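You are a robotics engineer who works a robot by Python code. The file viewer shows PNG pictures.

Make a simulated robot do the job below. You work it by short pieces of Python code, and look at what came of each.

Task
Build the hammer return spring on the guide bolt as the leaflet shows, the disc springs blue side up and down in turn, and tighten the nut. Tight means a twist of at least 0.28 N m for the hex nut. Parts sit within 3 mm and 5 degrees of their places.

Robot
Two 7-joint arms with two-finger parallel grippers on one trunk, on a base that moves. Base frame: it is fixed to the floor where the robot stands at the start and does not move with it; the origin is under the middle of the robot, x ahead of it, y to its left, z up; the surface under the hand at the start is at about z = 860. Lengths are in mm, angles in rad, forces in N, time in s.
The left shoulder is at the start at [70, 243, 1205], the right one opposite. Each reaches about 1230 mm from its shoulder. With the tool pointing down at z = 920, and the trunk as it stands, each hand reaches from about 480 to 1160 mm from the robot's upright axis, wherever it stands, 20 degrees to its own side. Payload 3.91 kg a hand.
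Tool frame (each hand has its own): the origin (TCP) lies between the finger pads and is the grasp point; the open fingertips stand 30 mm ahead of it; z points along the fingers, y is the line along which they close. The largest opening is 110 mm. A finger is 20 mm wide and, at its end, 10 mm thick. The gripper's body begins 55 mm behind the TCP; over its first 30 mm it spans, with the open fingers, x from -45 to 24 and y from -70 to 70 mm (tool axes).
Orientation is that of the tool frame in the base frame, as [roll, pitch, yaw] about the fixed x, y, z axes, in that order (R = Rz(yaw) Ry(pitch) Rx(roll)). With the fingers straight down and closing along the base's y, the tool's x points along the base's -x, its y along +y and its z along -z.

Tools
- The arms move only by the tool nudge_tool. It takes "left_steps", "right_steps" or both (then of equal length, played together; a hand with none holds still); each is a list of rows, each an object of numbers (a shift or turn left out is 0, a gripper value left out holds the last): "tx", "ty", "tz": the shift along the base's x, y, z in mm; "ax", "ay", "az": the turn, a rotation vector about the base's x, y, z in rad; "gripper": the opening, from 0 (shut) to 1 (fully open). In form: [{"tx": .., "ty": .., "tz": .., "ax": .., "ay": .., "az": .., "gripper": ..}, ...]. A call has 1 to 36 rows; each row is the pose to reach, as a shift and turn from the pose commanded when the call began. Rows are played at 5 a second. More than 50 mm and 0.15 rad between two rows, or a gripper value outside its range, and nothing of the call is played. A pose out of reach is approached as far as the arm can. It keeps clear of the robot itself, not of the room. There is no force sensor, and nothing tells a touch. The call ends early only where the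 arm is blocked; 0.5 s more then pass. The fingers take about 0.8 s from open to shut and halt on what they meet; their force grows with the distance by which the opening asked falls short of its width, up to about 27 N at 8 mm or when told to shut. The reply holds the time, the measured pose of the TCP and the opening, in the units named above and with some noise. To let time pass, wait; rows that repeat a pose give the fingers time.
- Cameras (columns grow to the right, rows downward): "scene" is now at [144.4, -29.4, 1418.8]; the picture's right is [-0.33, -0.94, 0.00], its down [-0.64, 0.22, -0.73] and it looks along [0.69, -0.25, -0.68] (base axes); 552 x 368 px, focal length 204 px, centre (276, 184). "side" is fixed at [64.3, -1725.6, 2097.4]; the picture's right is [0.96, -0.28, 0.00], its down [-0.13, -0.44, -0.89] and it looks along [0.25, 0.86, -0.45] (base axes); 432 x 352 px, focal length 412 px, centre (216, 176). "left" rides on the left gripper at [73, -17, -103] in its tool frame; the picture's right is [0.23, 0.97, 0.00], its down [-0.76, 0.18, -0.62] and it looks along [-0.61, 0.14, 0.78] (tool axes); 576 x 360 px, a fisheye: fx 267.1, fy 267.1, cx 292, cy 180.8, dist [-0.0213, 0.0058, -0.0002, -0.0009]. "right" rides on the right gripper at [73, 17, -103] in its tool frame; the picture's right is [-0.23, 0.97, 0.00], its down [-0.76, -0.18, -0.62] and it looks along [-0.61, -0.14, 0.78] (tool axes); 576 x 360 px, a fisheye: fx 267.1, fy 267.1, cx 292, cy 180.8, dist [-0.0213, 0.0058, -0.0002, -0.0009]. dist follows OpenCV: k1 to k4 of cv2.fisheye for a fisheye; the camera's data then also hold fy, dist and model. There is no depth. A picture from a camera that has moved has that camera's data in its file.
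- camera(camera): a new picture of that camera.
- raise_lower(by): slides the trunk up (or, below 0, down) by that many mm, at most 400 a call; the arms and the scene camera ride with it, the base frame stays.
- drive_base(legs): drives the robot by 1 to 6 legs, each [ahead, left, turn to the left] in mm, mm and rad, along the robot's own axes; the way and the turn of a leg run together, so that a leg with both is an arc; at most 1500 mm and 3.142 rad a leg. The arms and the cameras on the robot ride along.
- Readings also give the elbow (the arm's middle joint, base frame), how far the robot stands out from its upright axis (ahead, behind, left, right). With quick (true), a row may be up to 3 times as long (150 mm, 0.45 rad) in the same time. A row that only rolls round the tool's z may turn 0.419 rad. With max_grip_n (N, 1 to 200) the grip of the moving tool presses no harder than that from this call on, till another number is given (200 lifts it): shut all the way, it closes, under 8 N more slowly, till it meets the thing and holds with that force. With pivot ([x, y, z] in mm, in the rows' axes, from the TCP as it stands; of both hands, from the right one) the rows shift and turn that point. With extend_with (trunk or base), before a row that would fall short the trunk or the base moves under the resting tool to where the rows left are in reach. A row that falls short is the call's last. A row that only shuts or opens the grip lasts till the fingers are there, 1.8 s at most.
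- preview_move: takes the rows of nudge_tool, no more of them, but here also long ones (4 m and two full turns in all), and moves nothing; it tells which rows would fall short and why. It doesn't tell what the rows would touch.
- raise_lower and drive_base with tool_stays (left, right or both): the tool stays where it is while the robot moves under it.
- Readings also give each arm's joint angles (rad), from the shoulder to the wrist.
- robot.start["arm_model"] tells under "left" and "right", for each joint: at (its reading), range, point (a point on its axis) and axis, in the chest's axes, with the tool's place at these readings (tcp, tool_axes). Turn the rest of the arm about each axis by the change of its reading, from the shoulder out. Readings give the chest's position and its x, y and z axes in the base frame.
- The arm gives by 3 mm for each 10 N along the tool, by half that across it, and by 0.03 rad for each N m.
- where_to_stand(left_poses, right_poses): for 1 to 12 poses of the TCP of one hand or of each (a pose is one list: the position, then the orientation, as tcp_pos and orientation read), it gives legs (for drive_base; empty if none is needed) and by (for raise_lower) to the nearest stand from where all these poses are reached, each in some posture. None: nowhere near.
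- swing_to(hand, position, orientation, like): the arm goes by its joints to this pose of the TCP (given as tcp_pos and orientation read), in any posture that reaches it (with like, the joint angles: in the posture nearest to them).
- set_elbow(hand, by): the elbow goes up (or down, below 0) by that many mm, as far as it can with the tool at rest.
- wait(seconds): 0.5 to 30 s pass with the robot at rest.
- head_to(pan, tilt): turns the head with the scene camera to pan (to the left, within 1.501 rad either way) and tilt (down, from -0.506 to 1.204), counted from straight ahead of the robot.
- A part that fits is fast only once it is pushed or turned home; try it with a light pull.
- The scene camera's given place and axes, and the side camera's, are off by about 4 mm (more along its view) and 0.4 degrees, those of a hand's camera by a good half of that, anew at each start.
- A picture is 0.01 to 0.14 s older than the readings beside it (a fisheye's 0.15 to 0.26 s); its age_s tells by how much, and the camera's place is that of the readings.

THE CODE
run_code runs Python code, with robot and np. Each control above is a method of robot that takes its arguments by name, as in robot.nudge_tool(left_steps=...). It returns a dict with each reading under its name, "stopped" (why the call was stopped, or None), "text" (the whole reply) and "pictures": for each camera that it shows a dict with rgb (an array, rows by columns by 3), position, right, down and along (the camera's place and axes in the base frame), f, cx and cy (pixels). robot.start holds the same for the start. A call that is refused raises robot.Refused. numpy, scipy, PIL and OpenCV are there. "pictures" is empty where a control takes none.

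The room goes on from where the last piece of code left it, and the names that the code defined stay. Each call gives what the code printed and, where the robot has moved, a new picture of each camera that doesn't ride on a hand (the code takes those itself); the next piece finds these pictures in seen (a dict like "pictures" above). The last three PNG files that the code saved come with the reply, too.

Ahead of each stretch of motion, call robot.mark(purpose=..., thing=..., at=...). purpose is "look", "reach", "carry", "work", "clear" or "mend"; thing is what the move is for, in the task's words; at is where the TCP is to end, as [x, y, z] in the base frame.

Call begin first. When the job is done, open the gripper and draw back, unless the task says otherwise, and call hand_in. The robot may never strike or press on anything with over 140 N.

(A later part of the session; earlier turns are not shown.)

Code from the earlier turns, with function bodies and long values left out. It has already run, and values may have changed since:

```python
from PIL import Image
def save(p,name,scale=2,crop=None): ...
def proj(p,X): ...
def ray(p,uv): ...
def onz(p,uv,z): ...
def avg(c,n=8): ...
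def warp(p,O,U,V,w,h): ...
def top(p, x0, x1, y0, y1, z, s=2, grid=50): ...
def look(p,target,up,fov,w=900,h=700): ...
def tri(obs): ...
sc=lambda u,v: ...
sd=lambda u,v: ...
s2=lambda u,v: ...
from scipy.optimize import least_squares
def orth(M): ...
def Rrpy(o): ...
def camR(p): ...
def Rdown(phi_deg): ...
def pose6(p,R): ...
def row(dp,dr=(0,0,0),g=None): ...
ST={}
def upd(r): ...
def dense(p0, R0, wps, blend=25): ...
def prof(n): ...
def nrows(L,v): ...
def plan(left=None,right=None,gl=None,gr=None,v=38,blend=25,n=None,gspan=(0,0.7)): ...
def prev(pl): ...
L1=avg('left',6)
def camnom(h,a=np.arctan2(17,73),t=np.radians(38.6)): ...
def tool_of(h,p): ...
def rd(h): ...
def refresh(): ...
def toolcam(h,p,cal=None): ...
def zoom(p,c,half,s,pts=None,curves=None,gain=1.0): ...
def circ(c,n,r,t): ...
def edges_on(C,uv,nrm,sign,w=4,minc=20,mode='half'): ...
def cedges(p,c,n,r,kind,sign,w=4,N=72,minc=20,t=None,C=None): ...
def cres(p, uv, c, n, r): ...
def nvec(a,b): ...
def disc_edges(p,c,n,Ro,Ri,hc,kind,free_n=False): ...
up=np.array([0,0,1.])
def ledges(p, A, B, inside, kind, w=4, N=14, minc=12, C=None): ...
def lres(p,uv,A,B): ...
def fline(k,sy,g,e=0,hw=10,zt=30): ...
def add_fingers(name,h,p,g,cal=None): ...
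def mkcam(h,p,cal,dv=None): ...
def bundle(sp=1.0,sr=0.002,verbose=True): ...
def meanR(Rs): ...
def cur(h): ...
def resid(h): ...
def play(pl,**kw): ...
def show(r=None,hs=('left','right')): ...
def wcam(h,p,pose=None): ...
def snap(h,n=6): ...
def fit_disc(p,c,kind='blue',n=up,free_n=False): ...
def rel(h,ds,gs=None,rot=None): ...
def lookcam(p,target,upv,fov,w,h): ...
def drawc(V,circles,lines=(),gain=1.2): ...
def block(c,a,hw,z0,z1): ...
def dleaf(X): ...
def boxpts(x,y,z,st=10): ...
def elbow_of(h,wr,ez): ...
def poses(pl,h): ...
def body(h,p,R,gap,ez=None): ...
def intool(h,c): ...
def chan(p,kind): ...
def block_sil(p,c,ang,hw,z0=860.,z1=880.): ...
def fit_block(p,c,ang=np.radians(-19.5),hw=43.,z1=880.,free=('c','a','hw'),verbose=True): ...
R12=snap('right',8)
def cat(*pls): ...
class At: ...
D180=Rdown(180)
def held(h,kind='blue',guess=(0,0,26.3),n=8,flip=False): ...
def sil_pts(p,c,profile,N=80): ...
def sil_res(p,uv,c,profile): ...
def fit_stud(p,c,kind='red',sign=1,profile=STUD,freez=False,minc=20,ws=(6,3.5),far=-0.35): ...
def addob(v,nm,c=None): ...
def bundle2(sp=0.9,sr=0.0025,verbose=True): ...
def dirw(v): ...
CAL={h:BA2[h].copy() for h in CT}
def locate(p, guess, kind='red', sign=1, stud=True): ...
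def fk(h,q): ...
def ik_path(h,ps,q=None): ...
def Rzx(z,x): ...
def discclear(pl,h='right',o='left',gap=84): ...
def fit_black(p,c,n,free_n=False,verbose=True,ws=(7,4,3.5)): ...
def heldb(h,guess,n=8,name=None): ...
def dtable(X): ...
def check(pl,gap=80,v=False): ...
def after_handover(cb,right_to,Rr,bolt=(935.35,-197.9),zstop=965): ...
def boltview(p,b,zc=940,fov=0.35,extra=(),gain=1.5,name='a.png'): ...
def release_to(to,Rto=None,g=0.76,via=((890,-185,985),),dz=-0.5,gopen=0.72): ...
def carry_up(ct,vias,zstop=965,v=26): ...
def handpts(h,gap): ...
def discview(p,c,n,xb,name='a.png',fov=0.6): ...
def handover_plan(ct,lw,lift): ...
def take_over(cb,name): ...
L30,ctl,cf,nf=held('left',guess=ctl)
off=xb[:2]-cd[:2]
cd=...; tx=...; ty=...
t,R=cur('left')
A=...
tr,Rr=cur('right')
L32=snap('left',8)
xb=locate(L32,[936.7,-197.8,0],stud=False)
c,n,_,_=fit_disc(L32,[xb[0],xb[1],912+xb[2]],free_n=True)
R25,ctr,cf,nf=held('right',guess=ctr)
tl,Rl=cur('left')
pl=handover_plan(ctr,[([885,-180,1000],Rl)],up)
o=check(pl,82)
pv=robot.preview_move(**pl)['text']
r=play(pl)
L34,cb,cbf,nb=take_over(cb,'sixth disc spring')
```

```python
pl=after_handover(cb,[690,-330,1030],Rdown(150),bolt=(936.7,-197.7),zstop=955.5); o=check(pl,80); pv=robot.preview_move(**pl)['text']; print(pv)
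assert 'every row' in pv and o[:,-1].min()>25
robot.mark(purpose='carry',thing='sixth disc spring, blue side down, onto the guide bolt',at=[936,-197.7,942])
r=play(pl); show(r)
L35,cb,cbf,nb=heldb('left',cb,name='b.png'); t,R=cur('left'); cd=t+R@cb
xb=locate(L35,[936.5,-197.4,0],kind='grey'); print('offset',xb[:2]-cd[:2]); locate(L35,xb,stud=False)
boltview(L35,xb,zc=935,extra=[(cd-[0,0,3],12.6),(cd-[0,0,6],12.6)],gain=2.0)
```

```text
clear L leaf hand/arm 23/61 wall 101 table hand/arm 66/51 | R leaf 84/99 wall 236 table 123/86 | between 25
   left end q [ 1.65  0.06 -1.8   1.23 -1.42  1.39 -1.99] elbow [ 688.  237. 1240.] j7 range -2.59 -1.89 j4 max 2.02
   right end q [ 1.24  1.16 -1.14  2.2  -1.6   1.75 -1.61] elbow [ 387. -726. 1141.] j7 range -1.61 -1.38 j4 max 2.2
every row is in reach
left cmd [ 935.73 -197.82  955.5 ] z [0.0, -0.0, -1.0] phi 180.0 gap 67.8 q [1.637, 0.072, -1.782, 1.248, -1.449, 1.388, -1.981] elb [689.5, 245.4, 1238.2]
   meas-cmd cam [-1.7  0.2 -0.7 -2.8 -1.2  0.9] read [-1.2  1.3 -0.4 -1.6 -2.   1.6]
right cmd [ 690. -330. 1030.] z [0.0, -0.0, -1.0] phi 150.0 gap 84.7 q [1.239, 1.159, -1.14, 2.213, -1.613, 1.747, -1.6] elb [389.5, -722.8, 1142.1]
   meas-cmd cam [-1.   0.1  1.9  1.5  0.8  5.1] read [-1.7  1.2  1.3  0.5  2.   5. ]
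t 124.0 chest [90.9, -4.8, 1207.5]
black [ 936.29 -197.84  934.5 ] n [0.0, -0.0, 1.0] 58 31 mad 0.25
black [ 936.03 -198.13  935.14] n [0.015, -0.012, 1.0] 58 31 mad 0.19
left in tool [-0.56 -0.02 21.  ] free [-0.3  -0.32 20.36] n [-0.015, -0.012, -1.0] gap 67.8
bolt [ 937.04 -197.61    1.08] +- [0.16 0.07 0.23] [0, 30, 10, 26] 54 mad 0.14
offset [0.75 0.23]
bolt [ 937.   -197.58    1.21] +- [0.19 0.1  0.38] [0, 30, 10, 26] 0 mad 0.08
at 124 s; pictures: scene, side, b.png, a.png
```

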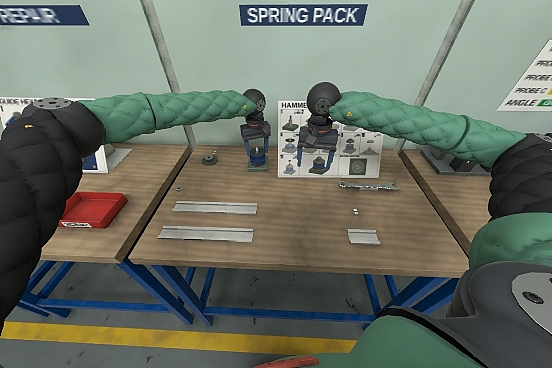

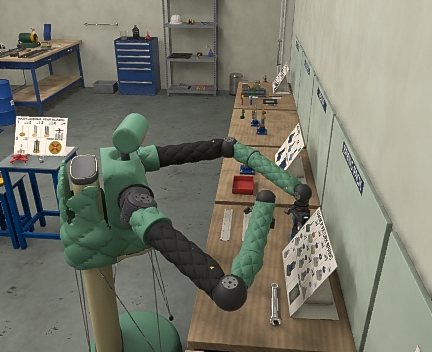

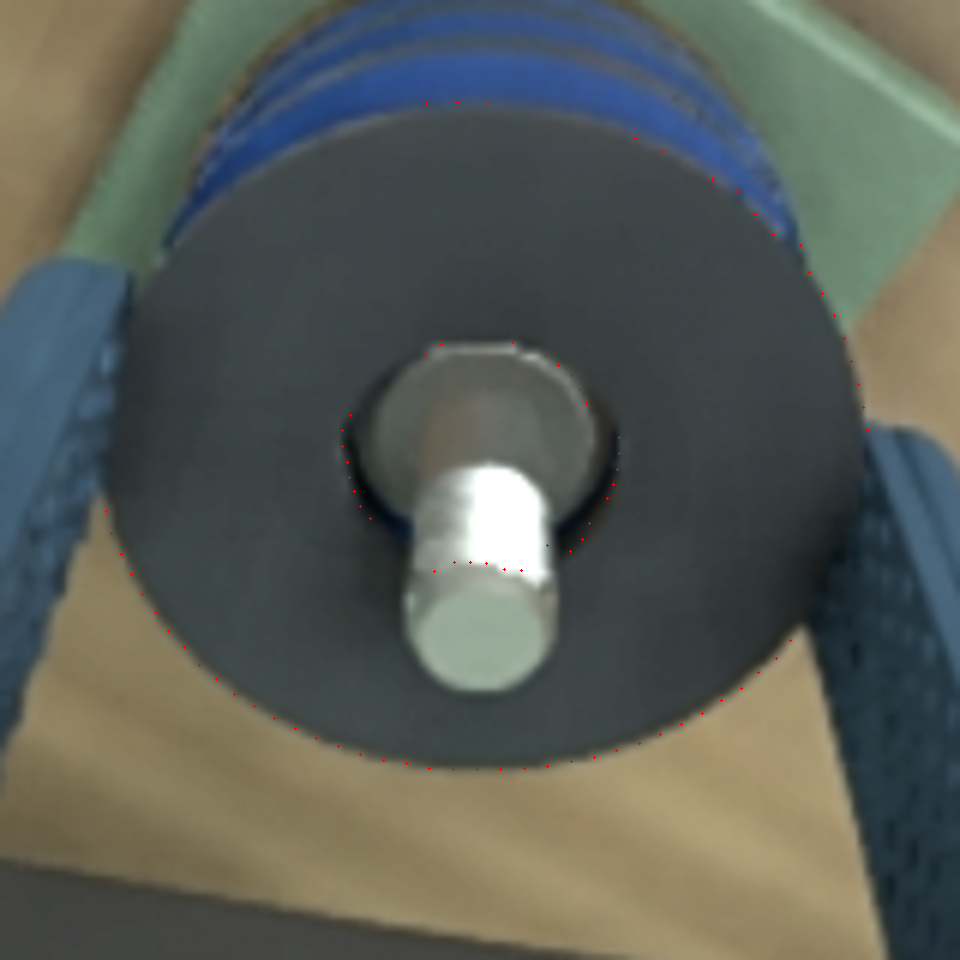

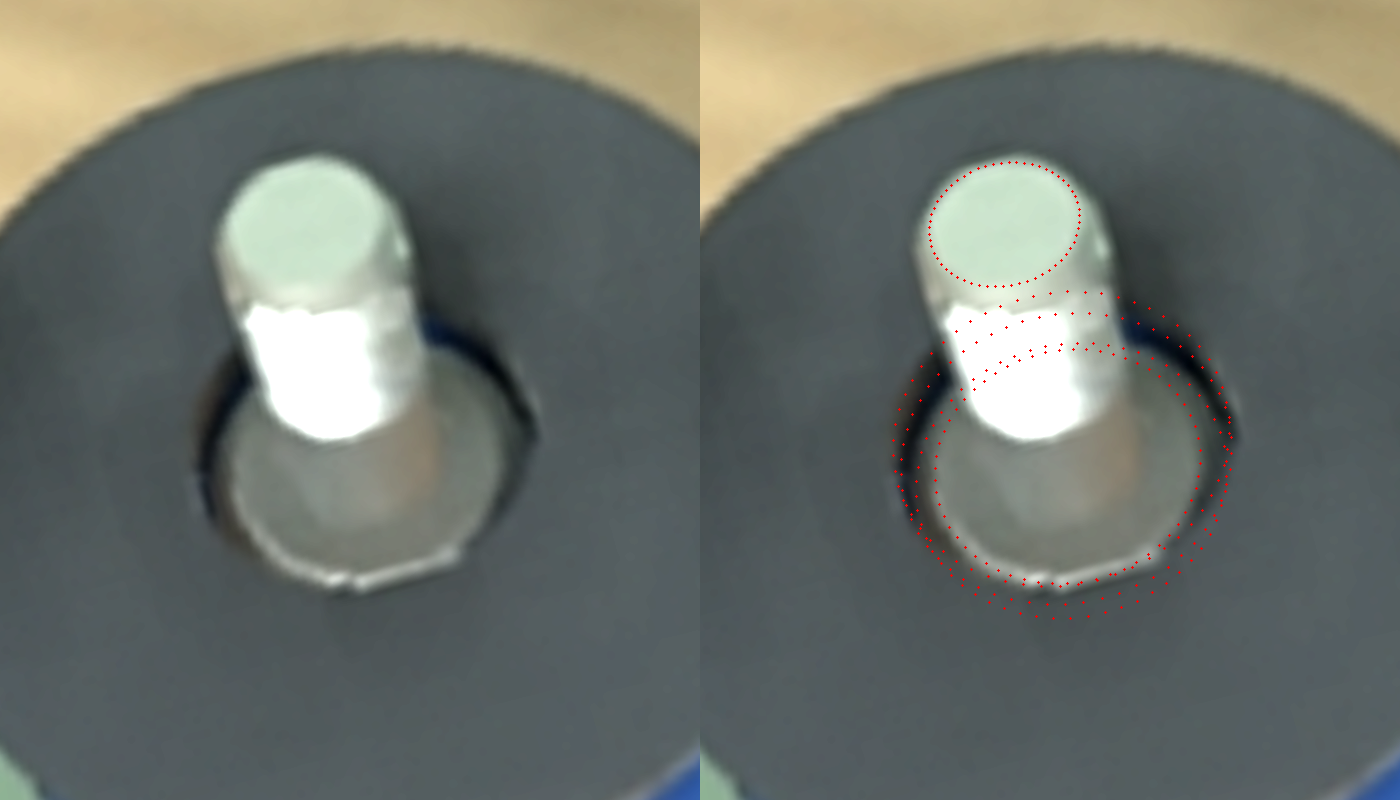

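```python
t,R=cur('left'); tx,ty=t[0]+0.45,t[1]+0.1
r=play(At().put('left',[tx,ty,954],D180).put('left',[tx,ty,951.5],D180).put('left',[tx,ty,949],D180).step('left',n=2).plan()); show(r,['left'])
L36,cb2,cbf,nb2=heldb('left',cb); t,R=cur('left'); cd=t+R@cb2
xb2=locate(L36,xb,kind='grey'); print('offset',xb2[:2]-cd[:2])
if abs(nb2[0]-nb[0])<0.04 and abs(cb2[2]-cb[2])<1.3:
    r=play(At().step('left',(0,0,-3)).step('left',(0,0,-3.2)).step('left',n=2).plan()); show(r,['left'])
    L36=snap('left',8); xb2=locate(L36,xb2,stud=False); t,R=cur('left'); cd=t+R@cb; print('disc lowest true z',t[2]-21-6-xb2[2])
boltview(L36,xb2,zc=930,fov=0.7,extra=[(cd-[0,0,3],12.6),(cd,34.85)],gain=2.0)
```

```text
left cmd [ 936.18 -197.72  949.  ] z [-0.0, -0.0, -1.0] phi 180.0 gap 67.8 q [1.632, 0.072, -1.784, 1.246, -1.452, 1.382, -1.983] elb [691.2, 245.5, 1235.4]
   meas-cmd cam [-1.5  0.9 -0.7 -2.4  0.7  1.4] read [-1.   1.8  0.5 -1.6 -2.   1.6]
t 125.1 chest [91.0, -4.8, 1207.5]
black [ 937.73 -197.58  926.75] n [0.0, -0.0, 1.0] 53 29 mad 0.27
black [ 937.   -197.73  928.35] n [0.03, -0.002, 1.0] 53 29 mad 0.16
left in tool [-1.54  0.13 22.25] free [-0.81 -0.02 20.65] n [-0.03, -0.002, -1.0] gap 67.8
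bolt [ 937.35 -197.96    0.75] +- [0.18 0.08 0.23] [0, 30, 10, 25] 54 mad 0.18
offset [-0.38 -0.38]
left cmd [ 936.18 -197.72  942.8 ] z [-0.0, -0.0, -1.0] phi 180.0 gap 67.8 q [1.625, 0.07, -1.787, 1.244, -1.457, 1.377, -1.983] elb [690.9, 244.5, 1230.6]
   meas-cmd cam [-1.   0.5 -1.1 -1.4  0.9  1. ] read [-2.   1.6  1.1 -1.6 -2.   1.6]
t 126.0 chest [91.0, -4.8, 1207.5]
bolt [ 937.04 -198.03    0.7 ] +- [0.18 0.1  0.36] [0, 30, 10, 25] 0 mad 0.09
disc lowest true z 915.1021826976804
at 126 s; pictures: scene, side, a.png
```

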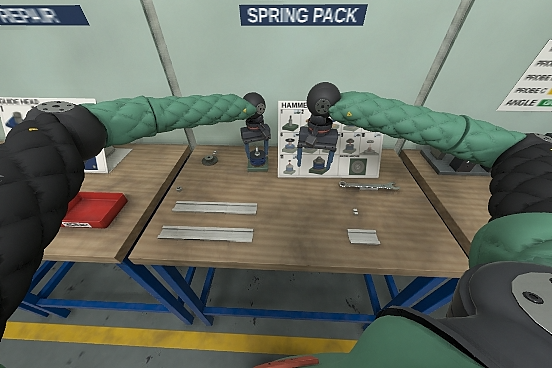

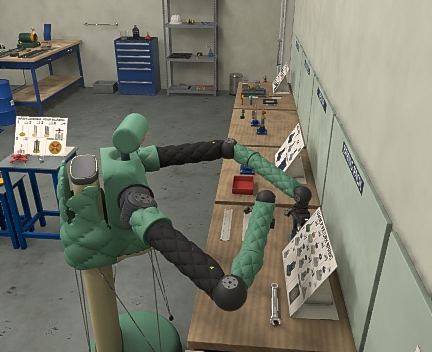

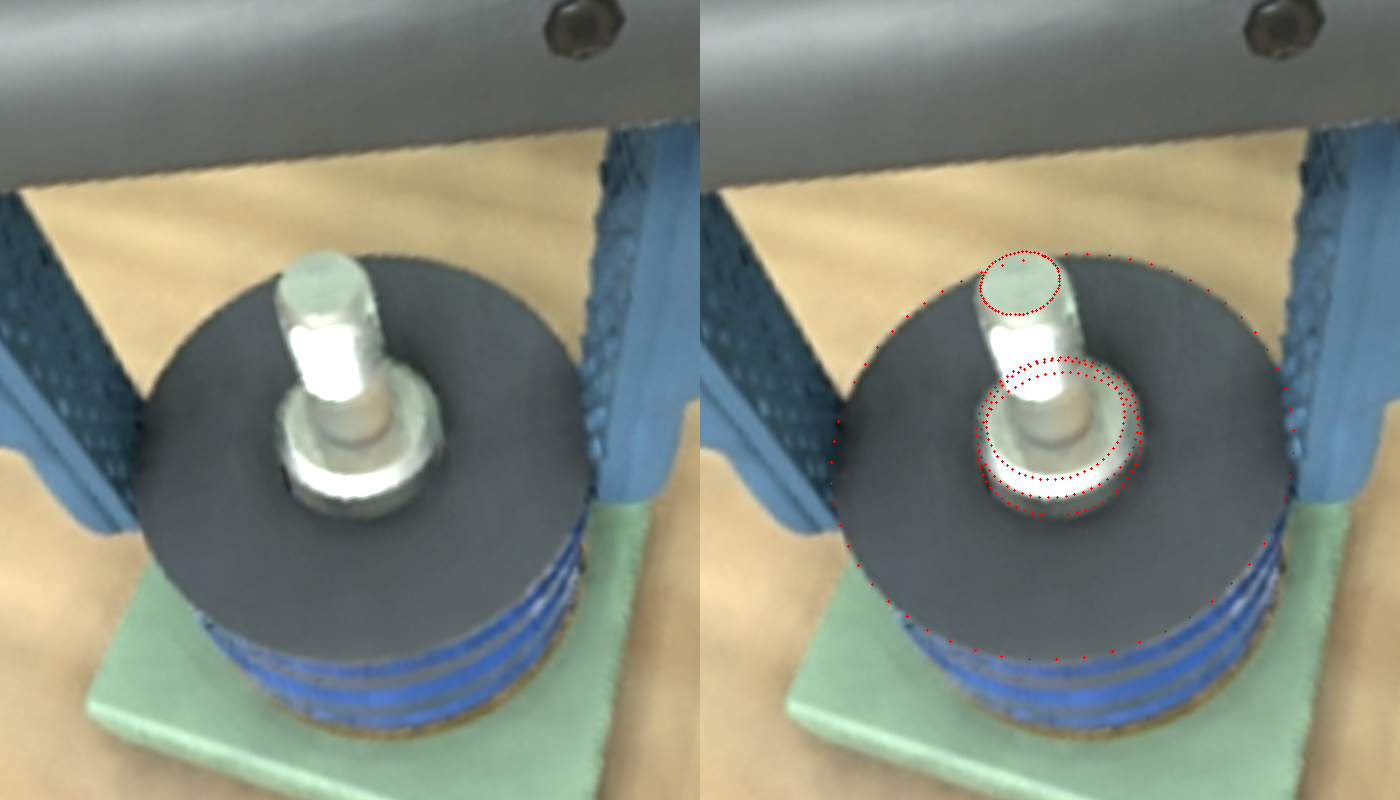

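```python
t,R=cur('left')
A=At(); A.step('left',g=0.66).step('left',g=0.72).step('left',g=0.76)
A.path('left',[(t+[2,0,30],R),([965,-180,998],R),([1025,-30,985],R),([1041,4,955],R)],v=34,blend=14,g=0.55,gspan=(0.4,0.9)); A.step('left',n=2); pl=A.plan(); check(pl,84); pv=robot.preview_move(**pl)['text']; print(pv)
assert 'every row' in pv
robot.mark(purpose='reach',thing='spring cap',at=[1041,4,900])
r=play(pl); show(r,['left'])
L37=snap('left',10); save(L37,'a.png',2.4)
Image.fromarray(np.clip(top(L37,980,1140,-70,70,870,7,grid=20)*1.3,0,255).astype(np.uint8)).save('b.png')
S=avg('scene',8); save(S,'c.png',12,(195,130,290,185))
```

```text
clear L leaf hand/arm 23/57 wall 70 table hand/arm 53/228 | R leaf 139/219 wall 295 table 140/215 | between 107
   left end q [ 1.63  0.28 -1.78  1.16 -1.44  1.41 -2.28] elbow [ 677.  355. 1231.] j7 range -2.28 -1.99 j4 max 1.24
every row is in reach
left cmd [1041.    4.  955.] z [-0.0, -0.0, -1.0] phi 180.0 gap 60.5 q [1.625, 0.283, -1.789, 1.155, -1.438, 1.401, -2.286] elb [678.0, 362.2, 1234.6]
   meas-cmd cam [-0.4  1.8  0.2 -2.1  7.3 -1.6] read [-0.4  1.6  1.3 -4.6  6.  -1.6]
t 130.6 chest [92.1, -3.1, 1211.6]
at 131 s; pictures: scene, side, a.png, b.png, c.png
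```

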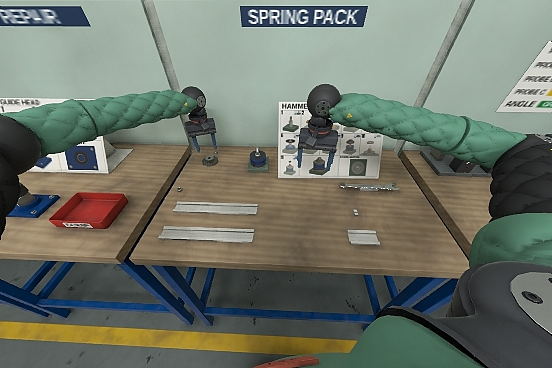

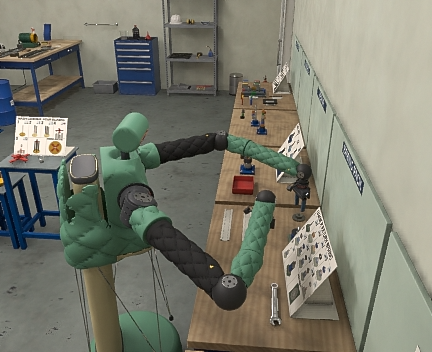

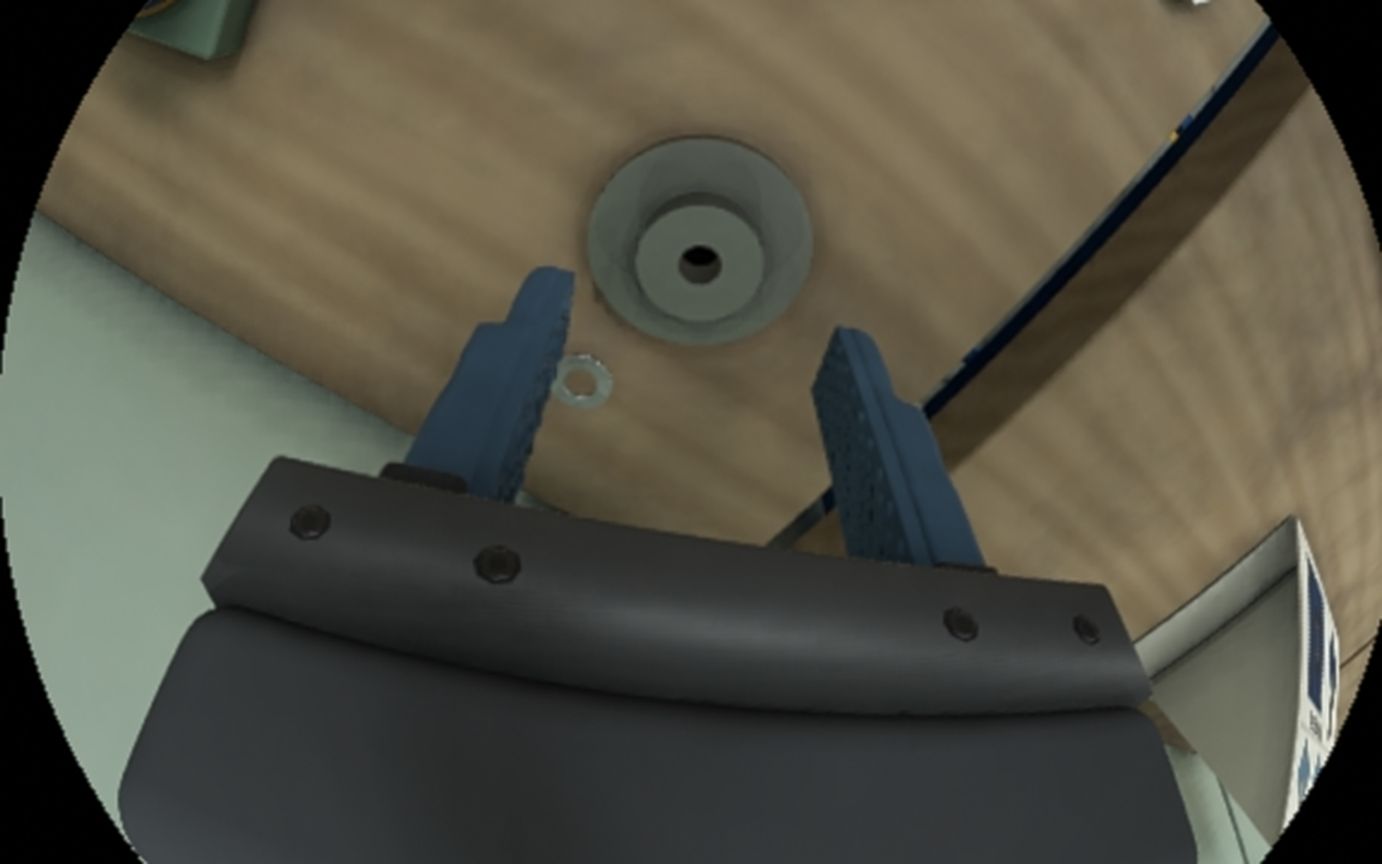

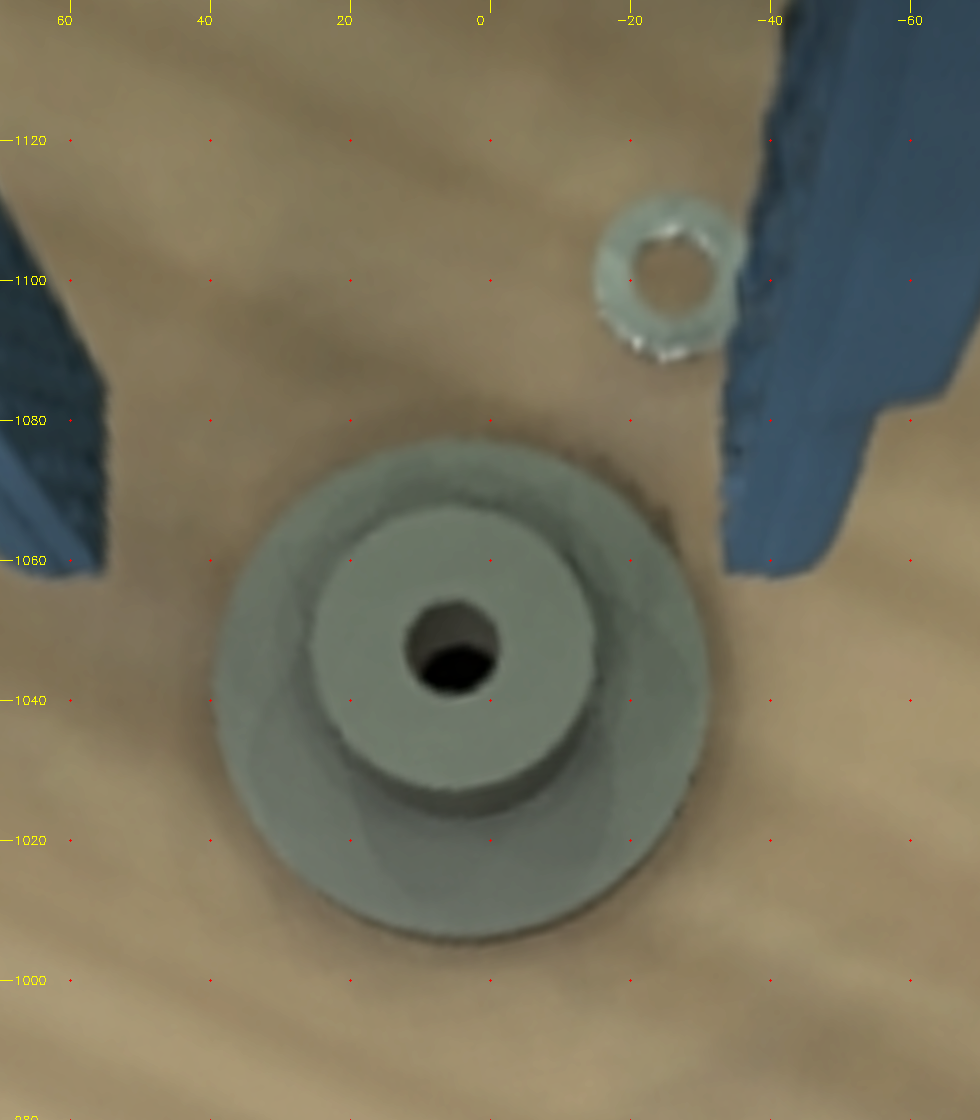

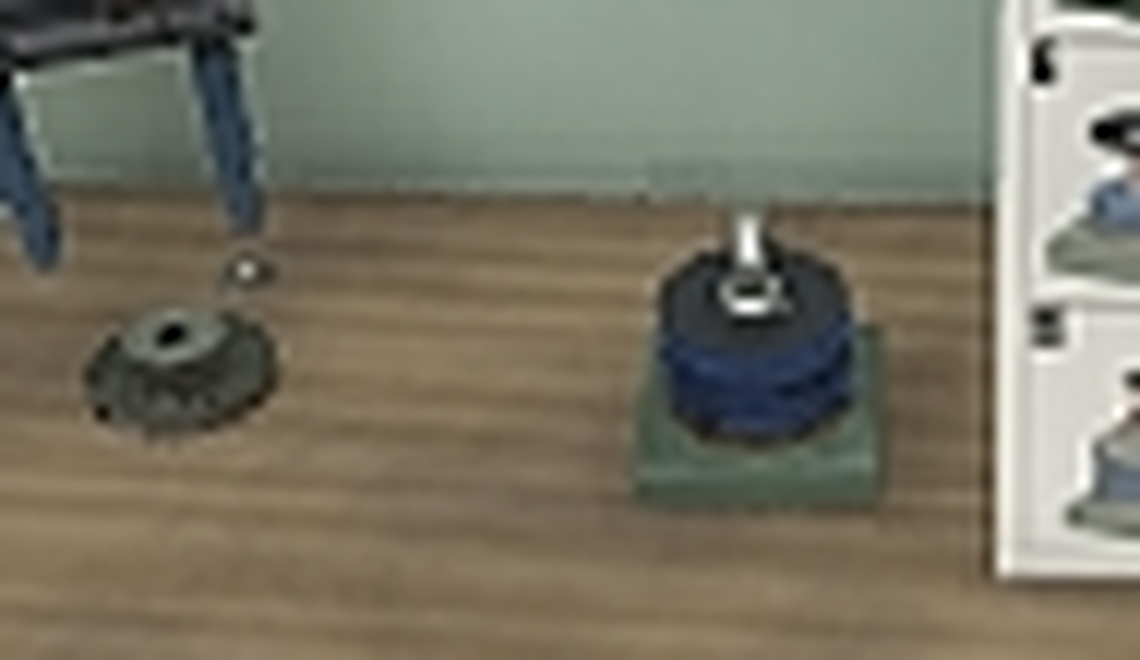

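```python
def cap_edges(p,c,z1,z2,r1=36,r2=19,r3=6.5,w=4,flange='green'):
    c=np.array(c[:2],float); d=c-p['position'][:2]; d/=np.linalg.norm(d)
    t=np.linspace(0,2*np.pi,90,endpoint=False); dirs=(circ([0,0,0],up,1,t)[:,:2]@d)
    ef=cedges(p,np.r_[c,z1],up,r1,flange,1,w,t=t[dirs>-0.3],minc=7)
    eb=cedges(p,np.r_[c,z2],up,r2,'grey',1,w,t=t,minc=9)
    eh=cedges(p,np.r_[c,z2],up,r3,'grey',-1,min(w,4),t=t[::2],minc=14)
    return ef,eb,eh
L1w=mkcam('left',L1,CAL['left'])
x=np.array([1040,4,1038,6,865.5,880,36,19,6.5])
for w in(5,3.5):
    E1=cap_edges(L37,x[:2],x[4],x[5],*x[6:9],w=w); E2=cap_edges(L1w,x[2:4],x[4],x[5],*x[6:9],w=3.5)
    def f(x):
        o=[]
        for p,E,c in((L37,E1,x[:2]),(L1w,E2,x[2:4])):
            o+=[cres(p,E[0],np.r_[c,x[4]],up,x[6]),cres(p,E[1],np.r_[c,x[5]],up,x[7]),cres(p,E[2],np.r_[c,x[5]],up,x[8])]
        return np.concatenate(o+[[(x[4]-865)*0.3,(x[0]-x[2])*0.1,(x[1]-x[3])*0.1]])
    s=least_squares(f,x,loss='cauchy',f_scale=0.3); x=s.x; print(x,[len(e) for e in E1+E2],np.median(np.abs(s.fun)))
a,_=zoom(L37,proj(L37,[x[0],x[1],870]),60,8,curves=list(E1),gain=1.5); b,_=zoom(R12,(510,187),40,12,gain=1.6); Image.fromarray(np.hstack([a,b])).save('a.png')
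```

```text
[1041.45    4.05 1038.62    8.47  870.61  884.1    35.28   18.6     6.08] [41, 74, 16, 53, 90, 45] 0.09018488221350004
[1041.34    4.   1038.43    8.7   871.41  884.48   35.1    18.57    6.14] [53, 90, 45, 53, 90, 45] 0.10026353303312101
at 131 s; pictures: a.png
```

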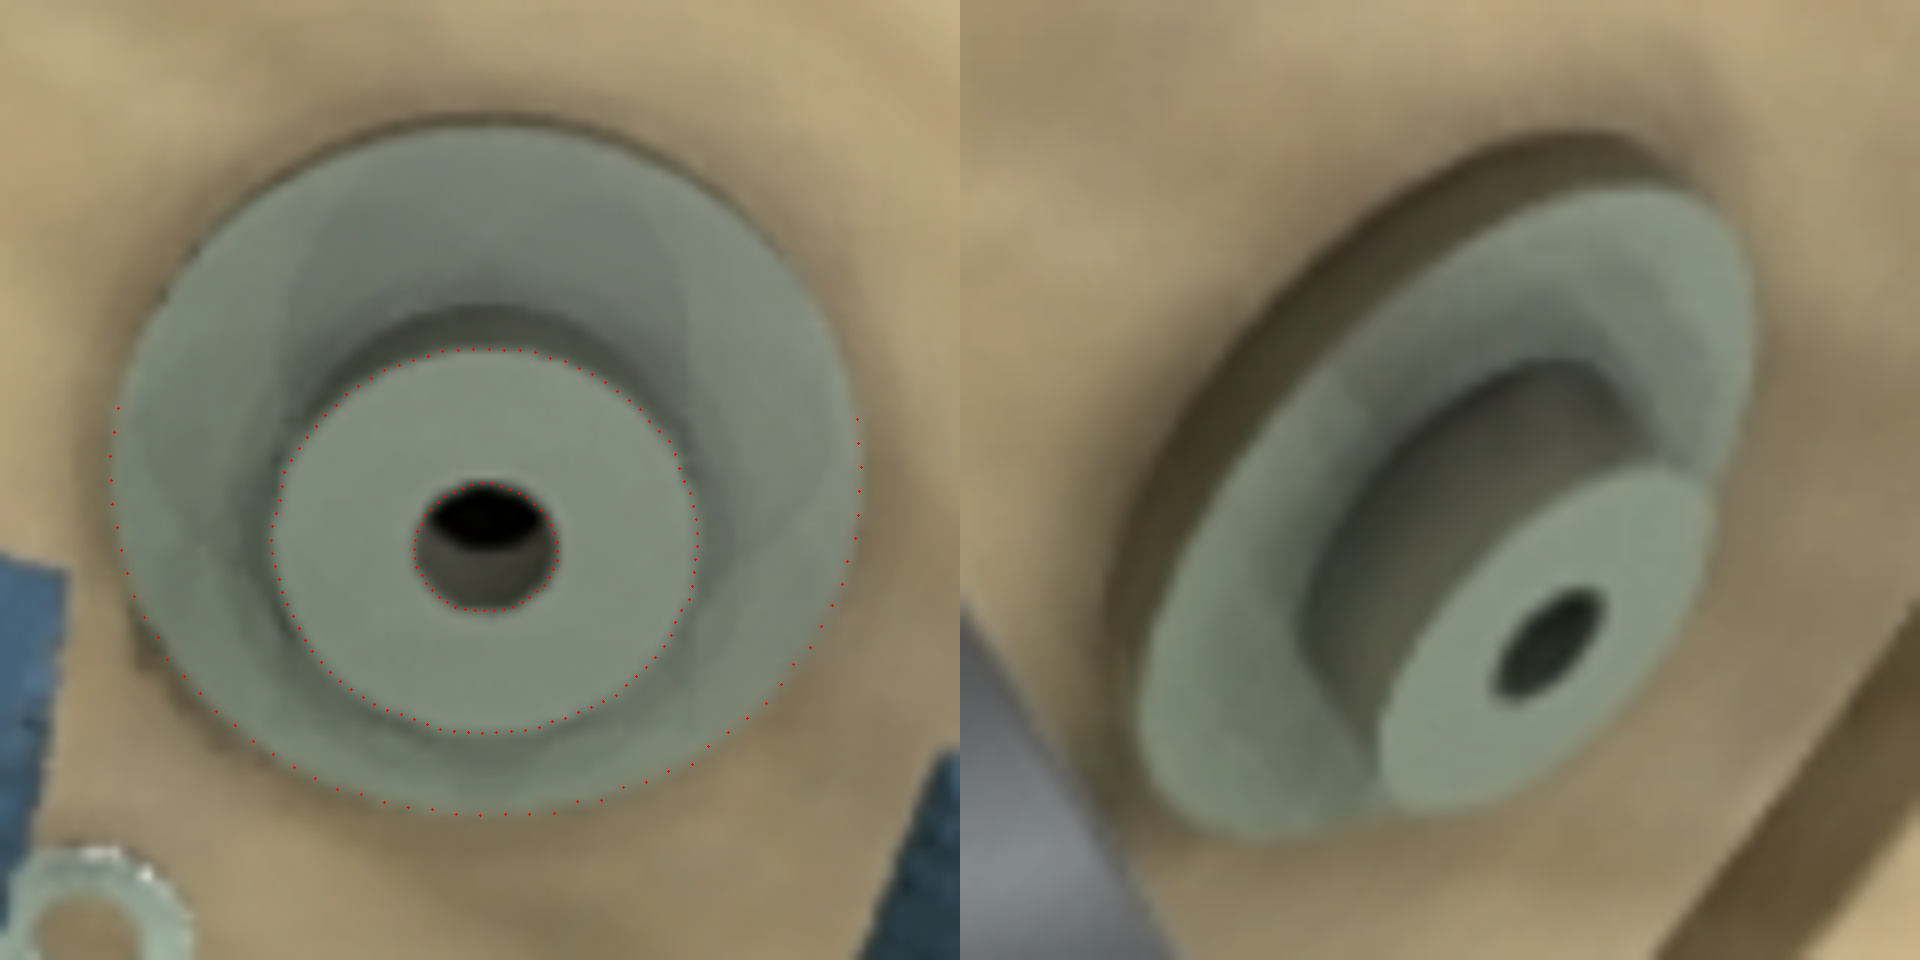

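```python
def fit_cap(p,x0,fix_z1=None,shape=None,flange='green',use_flange=True):
    x=np.array(x0,float)  # x,y,z1,z2,r1,r2,r3
    for w in(6,3.5):
        E=cap_edges(p,x[:2],x[2],x[3],*x[4:7],w=w,flange=flange); xi=x.copy()
        def f(x):
            o=[cres(p,E[0],np.r_[x[:2],x[2]],up,x[4])*(1 if use_flange else 0),cres(p,E[1],np.r_[x[:2],x[3]],up,x[5]),cres(p,E[2],np.r_[x[:2],x[3]],up,x[6])]
            if fix_z1 is not None: o.append([(x[2]-fix_z1)*30])
            if shape is not None: o.append((np.r_[x[3]-x[2],x[4:7]]-shape)*30)
            return np.concatenate(o)
        s=least_squares(f,x,loss='cauchy',f_scale=0.3) if False else least_squares(lambda x:f(x),x,loss='soft_l1',f_scale=0.3); x=s.x
    print('cap',x,[len(e) for e in E],'mad %.2f'%np.median(np.abs(s.fun))); return x,E
xc,E=fit_cap(L37,[1043.5,4.5,865.5,879,36.2,19.1,6.3],fix_z1=865.5); CAPS=np.r_[xc[3]-xc[2],xc[4:7]]
A=At().path('left',[([xc[0],xc[1],925],D180),([xc[0],xc[1],898.3],D180)],g=0.46,v=16,blend=5).step('left',n=2); pl=A.plan(); check(pl,55)
r=play(pl); show(r,['left'])
L38=snap('left',10); xc2,E=fit_cap(L38,xc,shape=CAPS); xc3,_=fit_cap(L38,xc2,fix_z1=xc2[2]); print('boss top in tool',intool('left',[xc2[0],xc2[1],xc2[3]]))
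a,_=zoom(L38,proj(L38,[xc2[0],xc2[1],872]),90,6,curves=list(E),gain=1.5); Image.fromarray(a).save('a.png')
```

```text
cap [1043.72    4.53  865.5   878.86   36.22   19.19    6.37] [53, 90, 45] mad 0.08
clear L leaf hand/arm 241/266 wall 67 table hand/arm 8/183 | R leaf 141/219 wall 295 table 140/219 | between 328
   left end q [ 1.57  0.27 -1.81  1.12 -1.46  1.35 -2.3 ] elbow [ 681.  348. 1204.] j7 range -2.3 -2.29 j4 max 1.15
left cmd [1043.72    4.53  898.3 ] z [-0.0, 0.0, -1.0] phi 180.0 gap 50.5 q [1.567, 0.267, -1.805, 1.126, -1.473, 1.349, -2.288] elb [681.6, 350.1, 1203.9]
   meas-cmd cam [-2.3  0.4  0.1 -2.   3.2  5.7] read [-1.1  1.1  0.8 -0.6  3.   5.6]
t 132.6 chest [92.1, -3.1, 1211.6]
cap [1043.89    6.22  865.81  879.18   36.21   19.2     6.38] [32, 88, 45] mad 0.17
cap [1043.84    6.2   865.81  879.35   36.05   19.23    6.43] [32, 88, 45] mad 0.13
boss top in tool [-0.17  1.69 19.12]
at 133 s; pictures: scene, side, a.png
```

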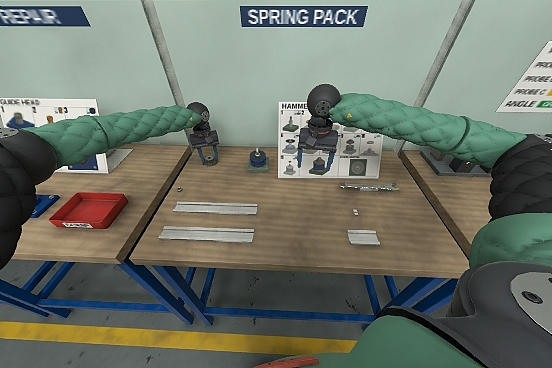

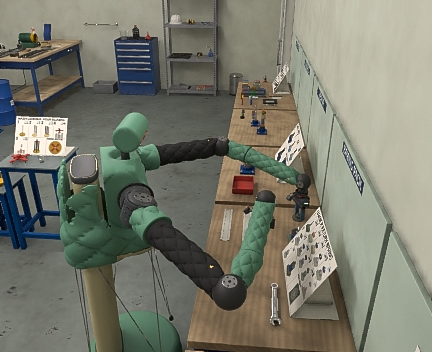

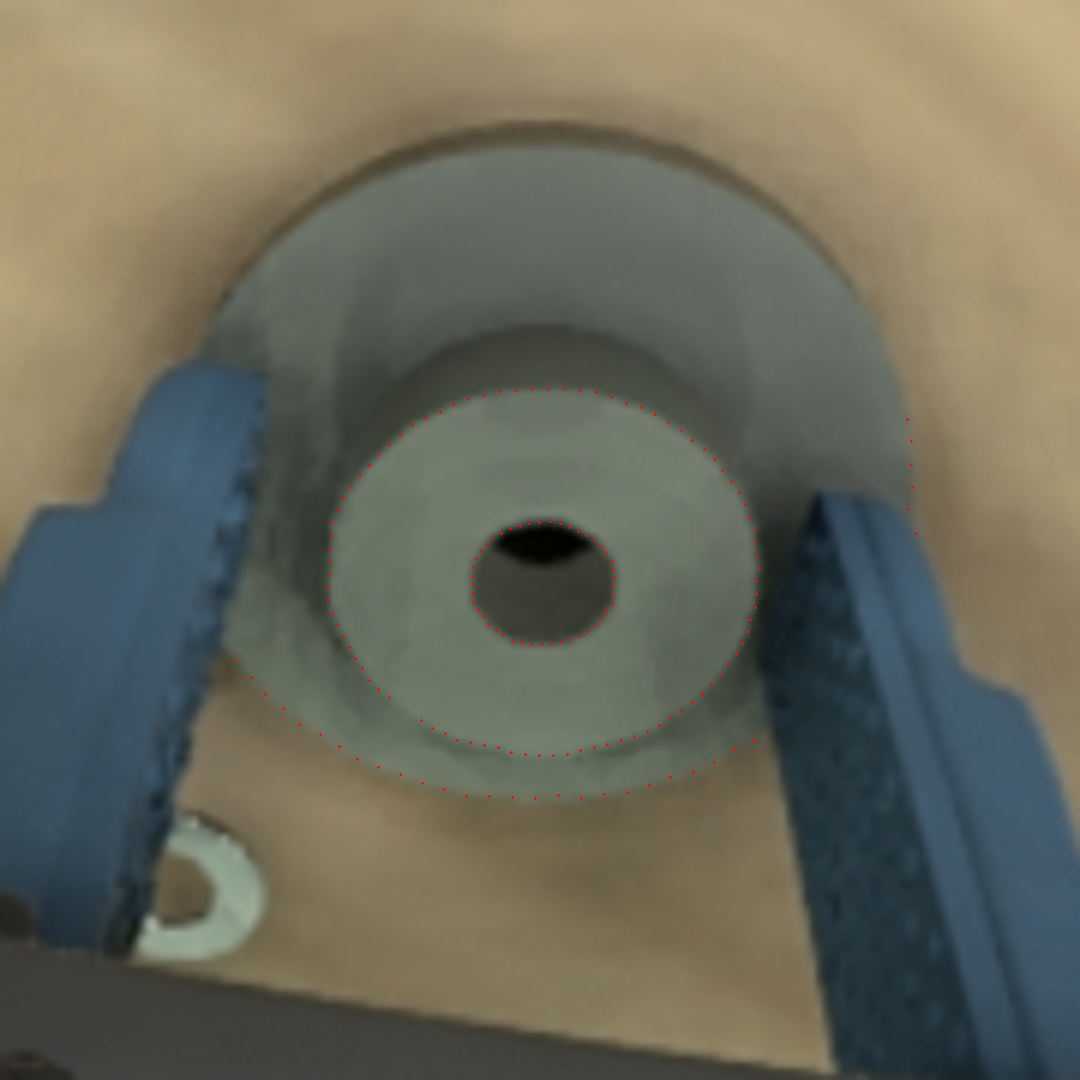

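```python
r=play(At().step('left',(0,1.0,0),g=0.2).plan(),max_grip_n=20); print(ST['left_finger_gap'])
def heldcap(guess,name=None,use_flange=True):
    p=snap('left',10); t,R=cur('left'); c=t+R@np.array(guess,float)
    x,E=fit_cap(p,np.r_[c[:2],c[2]-CAPS[0],c[2],CAPS[1:]],shape=CAPS,use_flange=use_flange); ct=intool('left',[x[0],x[1],x[3]]); print('boss top in tool',ct,'gap',ST['left_finger_gap'])
    if name: a,_=zoom(p,proj(p,[x[0],x[1],x[3]-6]),110,5,curves=list(E),gain=1.5); Image.fromarray(a).save(name)
    return p,ct
L39,cc=heldcap((-0.2,0,19.1))
assert 35<ST['left_finger_gap']<40
t,R=cur('left'); tx,ty=np.array([936.8,-197.8])-(D180@cc)[:2]
A=At().path('left',[(t+[0,0,18],R),([985,-105,1002],D180),([960,-150,1009],D180),([tx,ty,1007],D180)],v=27,blend=12); A.path('left',[([tx,ty,992],D180)],v=8); A.step('left',n=2)
pl=A.plan(); check(pl,40); print(np.array([p for p,_ in poses(pl,'left')]).round(0).tolist())
robot.mark(purpose='carry',thing='spring cap onto the guide bolt',at=[float(tx),float(ty),960])
r=play(pl); show(r,['left'])
L40,cc2=heldcap(cc,'a.png'); t,R=cur('left'); cd=t+R@cc; xb=locate(L40,[936.8,-197.8,0],stud=False); print('offset',xb[:2]-cd[:2],xb[:2]-(t+R@cc2)[:2]); save(L40,'b.png',2.4)
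```

```text
37.2
cap [1043.52    5.69  865.03  878.4    36.22   19.19    6.38] [31, 76, 45] mad 0.17
boss top in tool [ 0.2   0.16 19.9 ] gap 37.2
clear L leaf hand/arm 28/74 wall 67 table hand/arm 15/190 | R leaf 142/219 wall 295 table 140/218 | between 104
   left end q [ 1.67  0.07 -1.76  1.23 -1.42  1.43 -2.  ] elbow [ 690.  240. 1258.] j7 range -2.3 -2.0 j4 max 1.24
[[1044.0, 6.0, 905.0], [1042.0, 3.0, 916.0], [1036.0, -9.0, 928.0], [1026.0, -28.0, 942.0], [1016.0, -47.0, 957.0], [1006.0, -65.0, 971.0], [996.0, -84.0, 986.0], [986.0, -103.0, 1000.0], [974.0, -125.0, 1005.0], [962.0, -147.0, 1008.0], [952.0, -167.0, 1008.0], [944.0, -183.0, 1008.0], [939.0, -193.0, 1007.0], [937.0, -198.0, 1007.0], [937.0, -198.0, 1003.0], [937.0, -198.0, 996.0], [937.0, -198.0, 992.0], [937.0, -198.0, 992.0], [937.0, -198.0, 992.0]]
left cmd [ 937.   -197.96  992.  ] z [0.0, 0.0, -1.0] phi 180.0 gap 37.2 q [1.669, 0.073, -1.761, 1.248, -1.428, 1.421, -1.979] elb [690.0, 246.2, 1258.9]
   meas-cmd cam [-1.7 -0.9 -0.5  0.2 -0.8  4.3] read [-1.6  0.9  0.4 -2.6 -2.   5.6]
t 137.8 chest [92.4, -5.6, 1211.2]
cap [ 936.87 -197.77  958.52  971.89   36.22   19.19    6.38] [33, 67, 45] mad 0.20
boss top in tool [ 0.14  0.19 20.11] gap 37.2
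bolt [ 936.51 -196.75    0.09] +- [0.22 0.12 0.55] [2, 30, 9, 30] 0 mad 0.10
offset [-0.29  1.05] [-0.35  1.02]
at 138 s; pictures: scene, side, a.png, b.png
```

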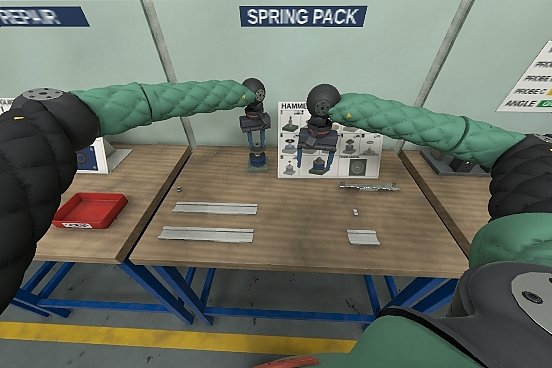

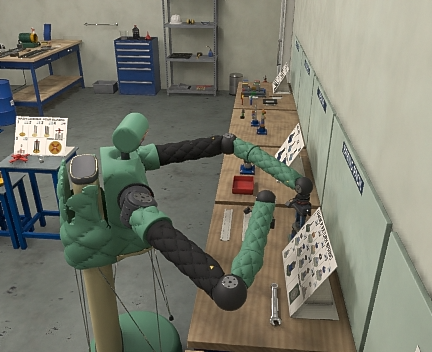

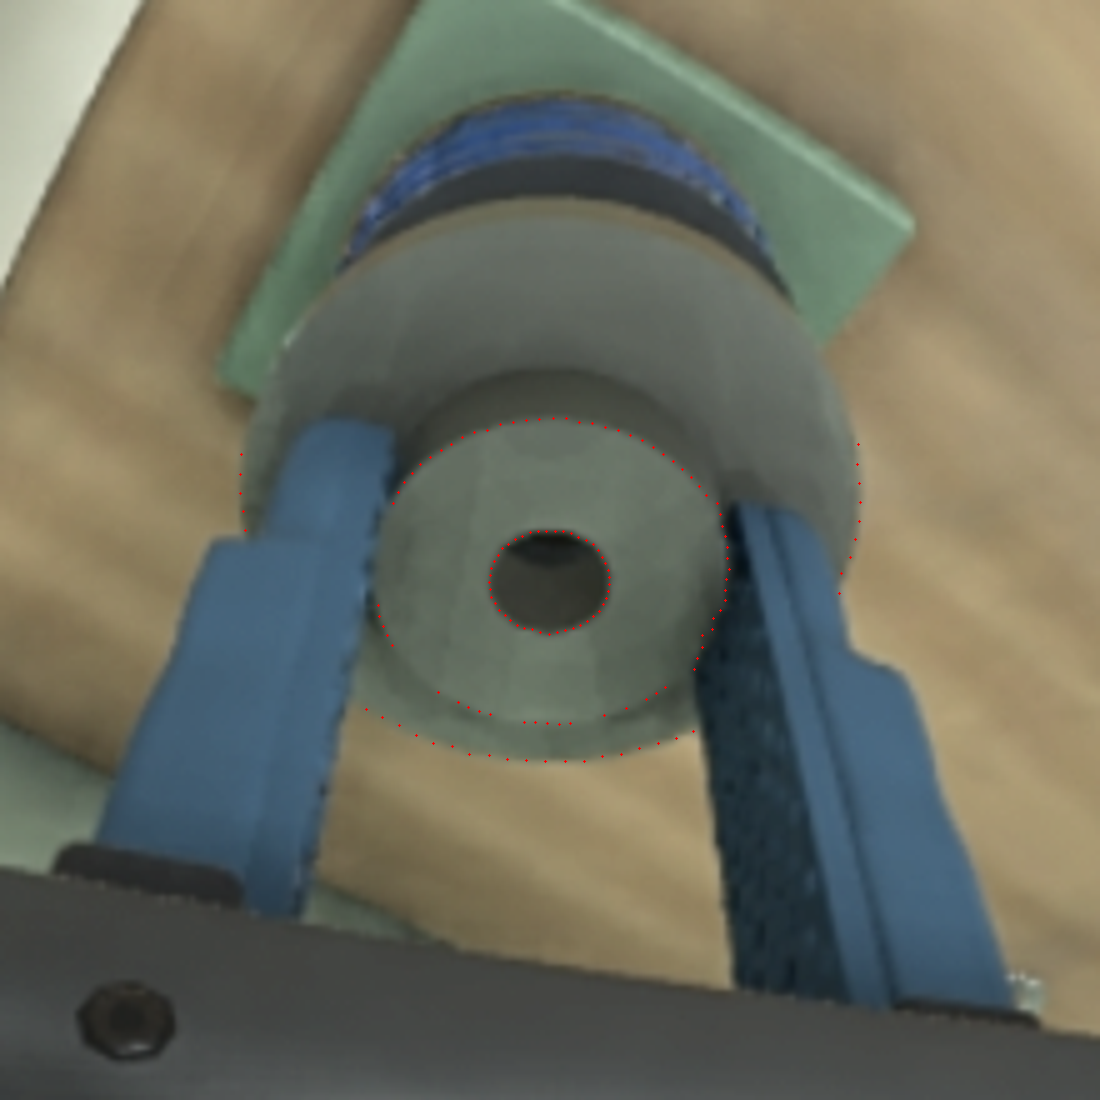

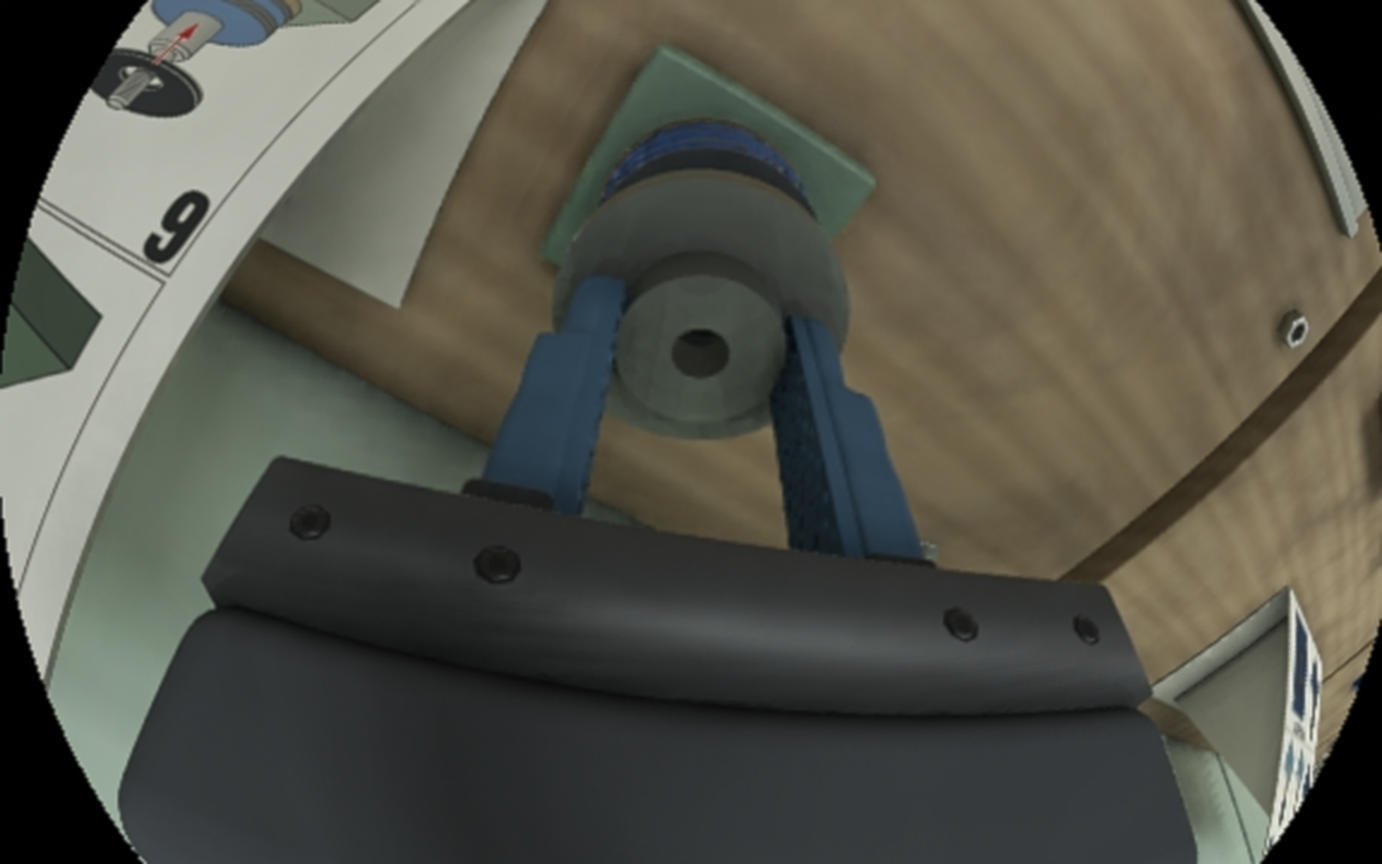

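```python
t,R=cur('left'); tx,ty=t[0]-0.1,t[1]+1.0
r=play(At().put('left',[tx,ty,991],D180).put('left',[tx,ty,988.5],D180).put('left',[tx,ty,986],D180).put('left',[tx,ty,983.5],D180).step('left',n=2).plan()); show(r,['left'])
L41,cc2=heldcap(cc,'a.png'); t,R=cur('left'); cd=t+R@cc2; xb=locate(L41,xb,stud=False); print('offset',xb[:2]-cd[:2])
```

```text
left cmd [ 936.9  -196.96  983.5 ] z [0.0, 0.0, -1.0] phi 180.0 gap 37.2 q [1.66, 0.073, -1.765, 1.25, -1.435, 1.414, -1.979] elb [689.4, 243.5, 1253.4]
   meas-cmd cam [-2.  -0.6 -0.3 -1.2 -0.8  5.9] read [-1.2  0.4  1.4 -0.6 -2.   5.6]
t 139.1 chest [92.5, -5.6, 1211.2]
cap [ 936.75 -196.77  950.07  963.44   36.22   19.2     6.38] [33, 72, 45] mad 0.18
boss top in tool [ 0.16  0.19 20.06] gap 37.2
bolt [ 936.67 -196.88    0.16] +- [0.22 0.12 0.5 ] [2, 30, 9, 30] 0 mad 0.08
offset [-0.08 -0.11]
at 139 s; pictures: scene, side, a.png
```

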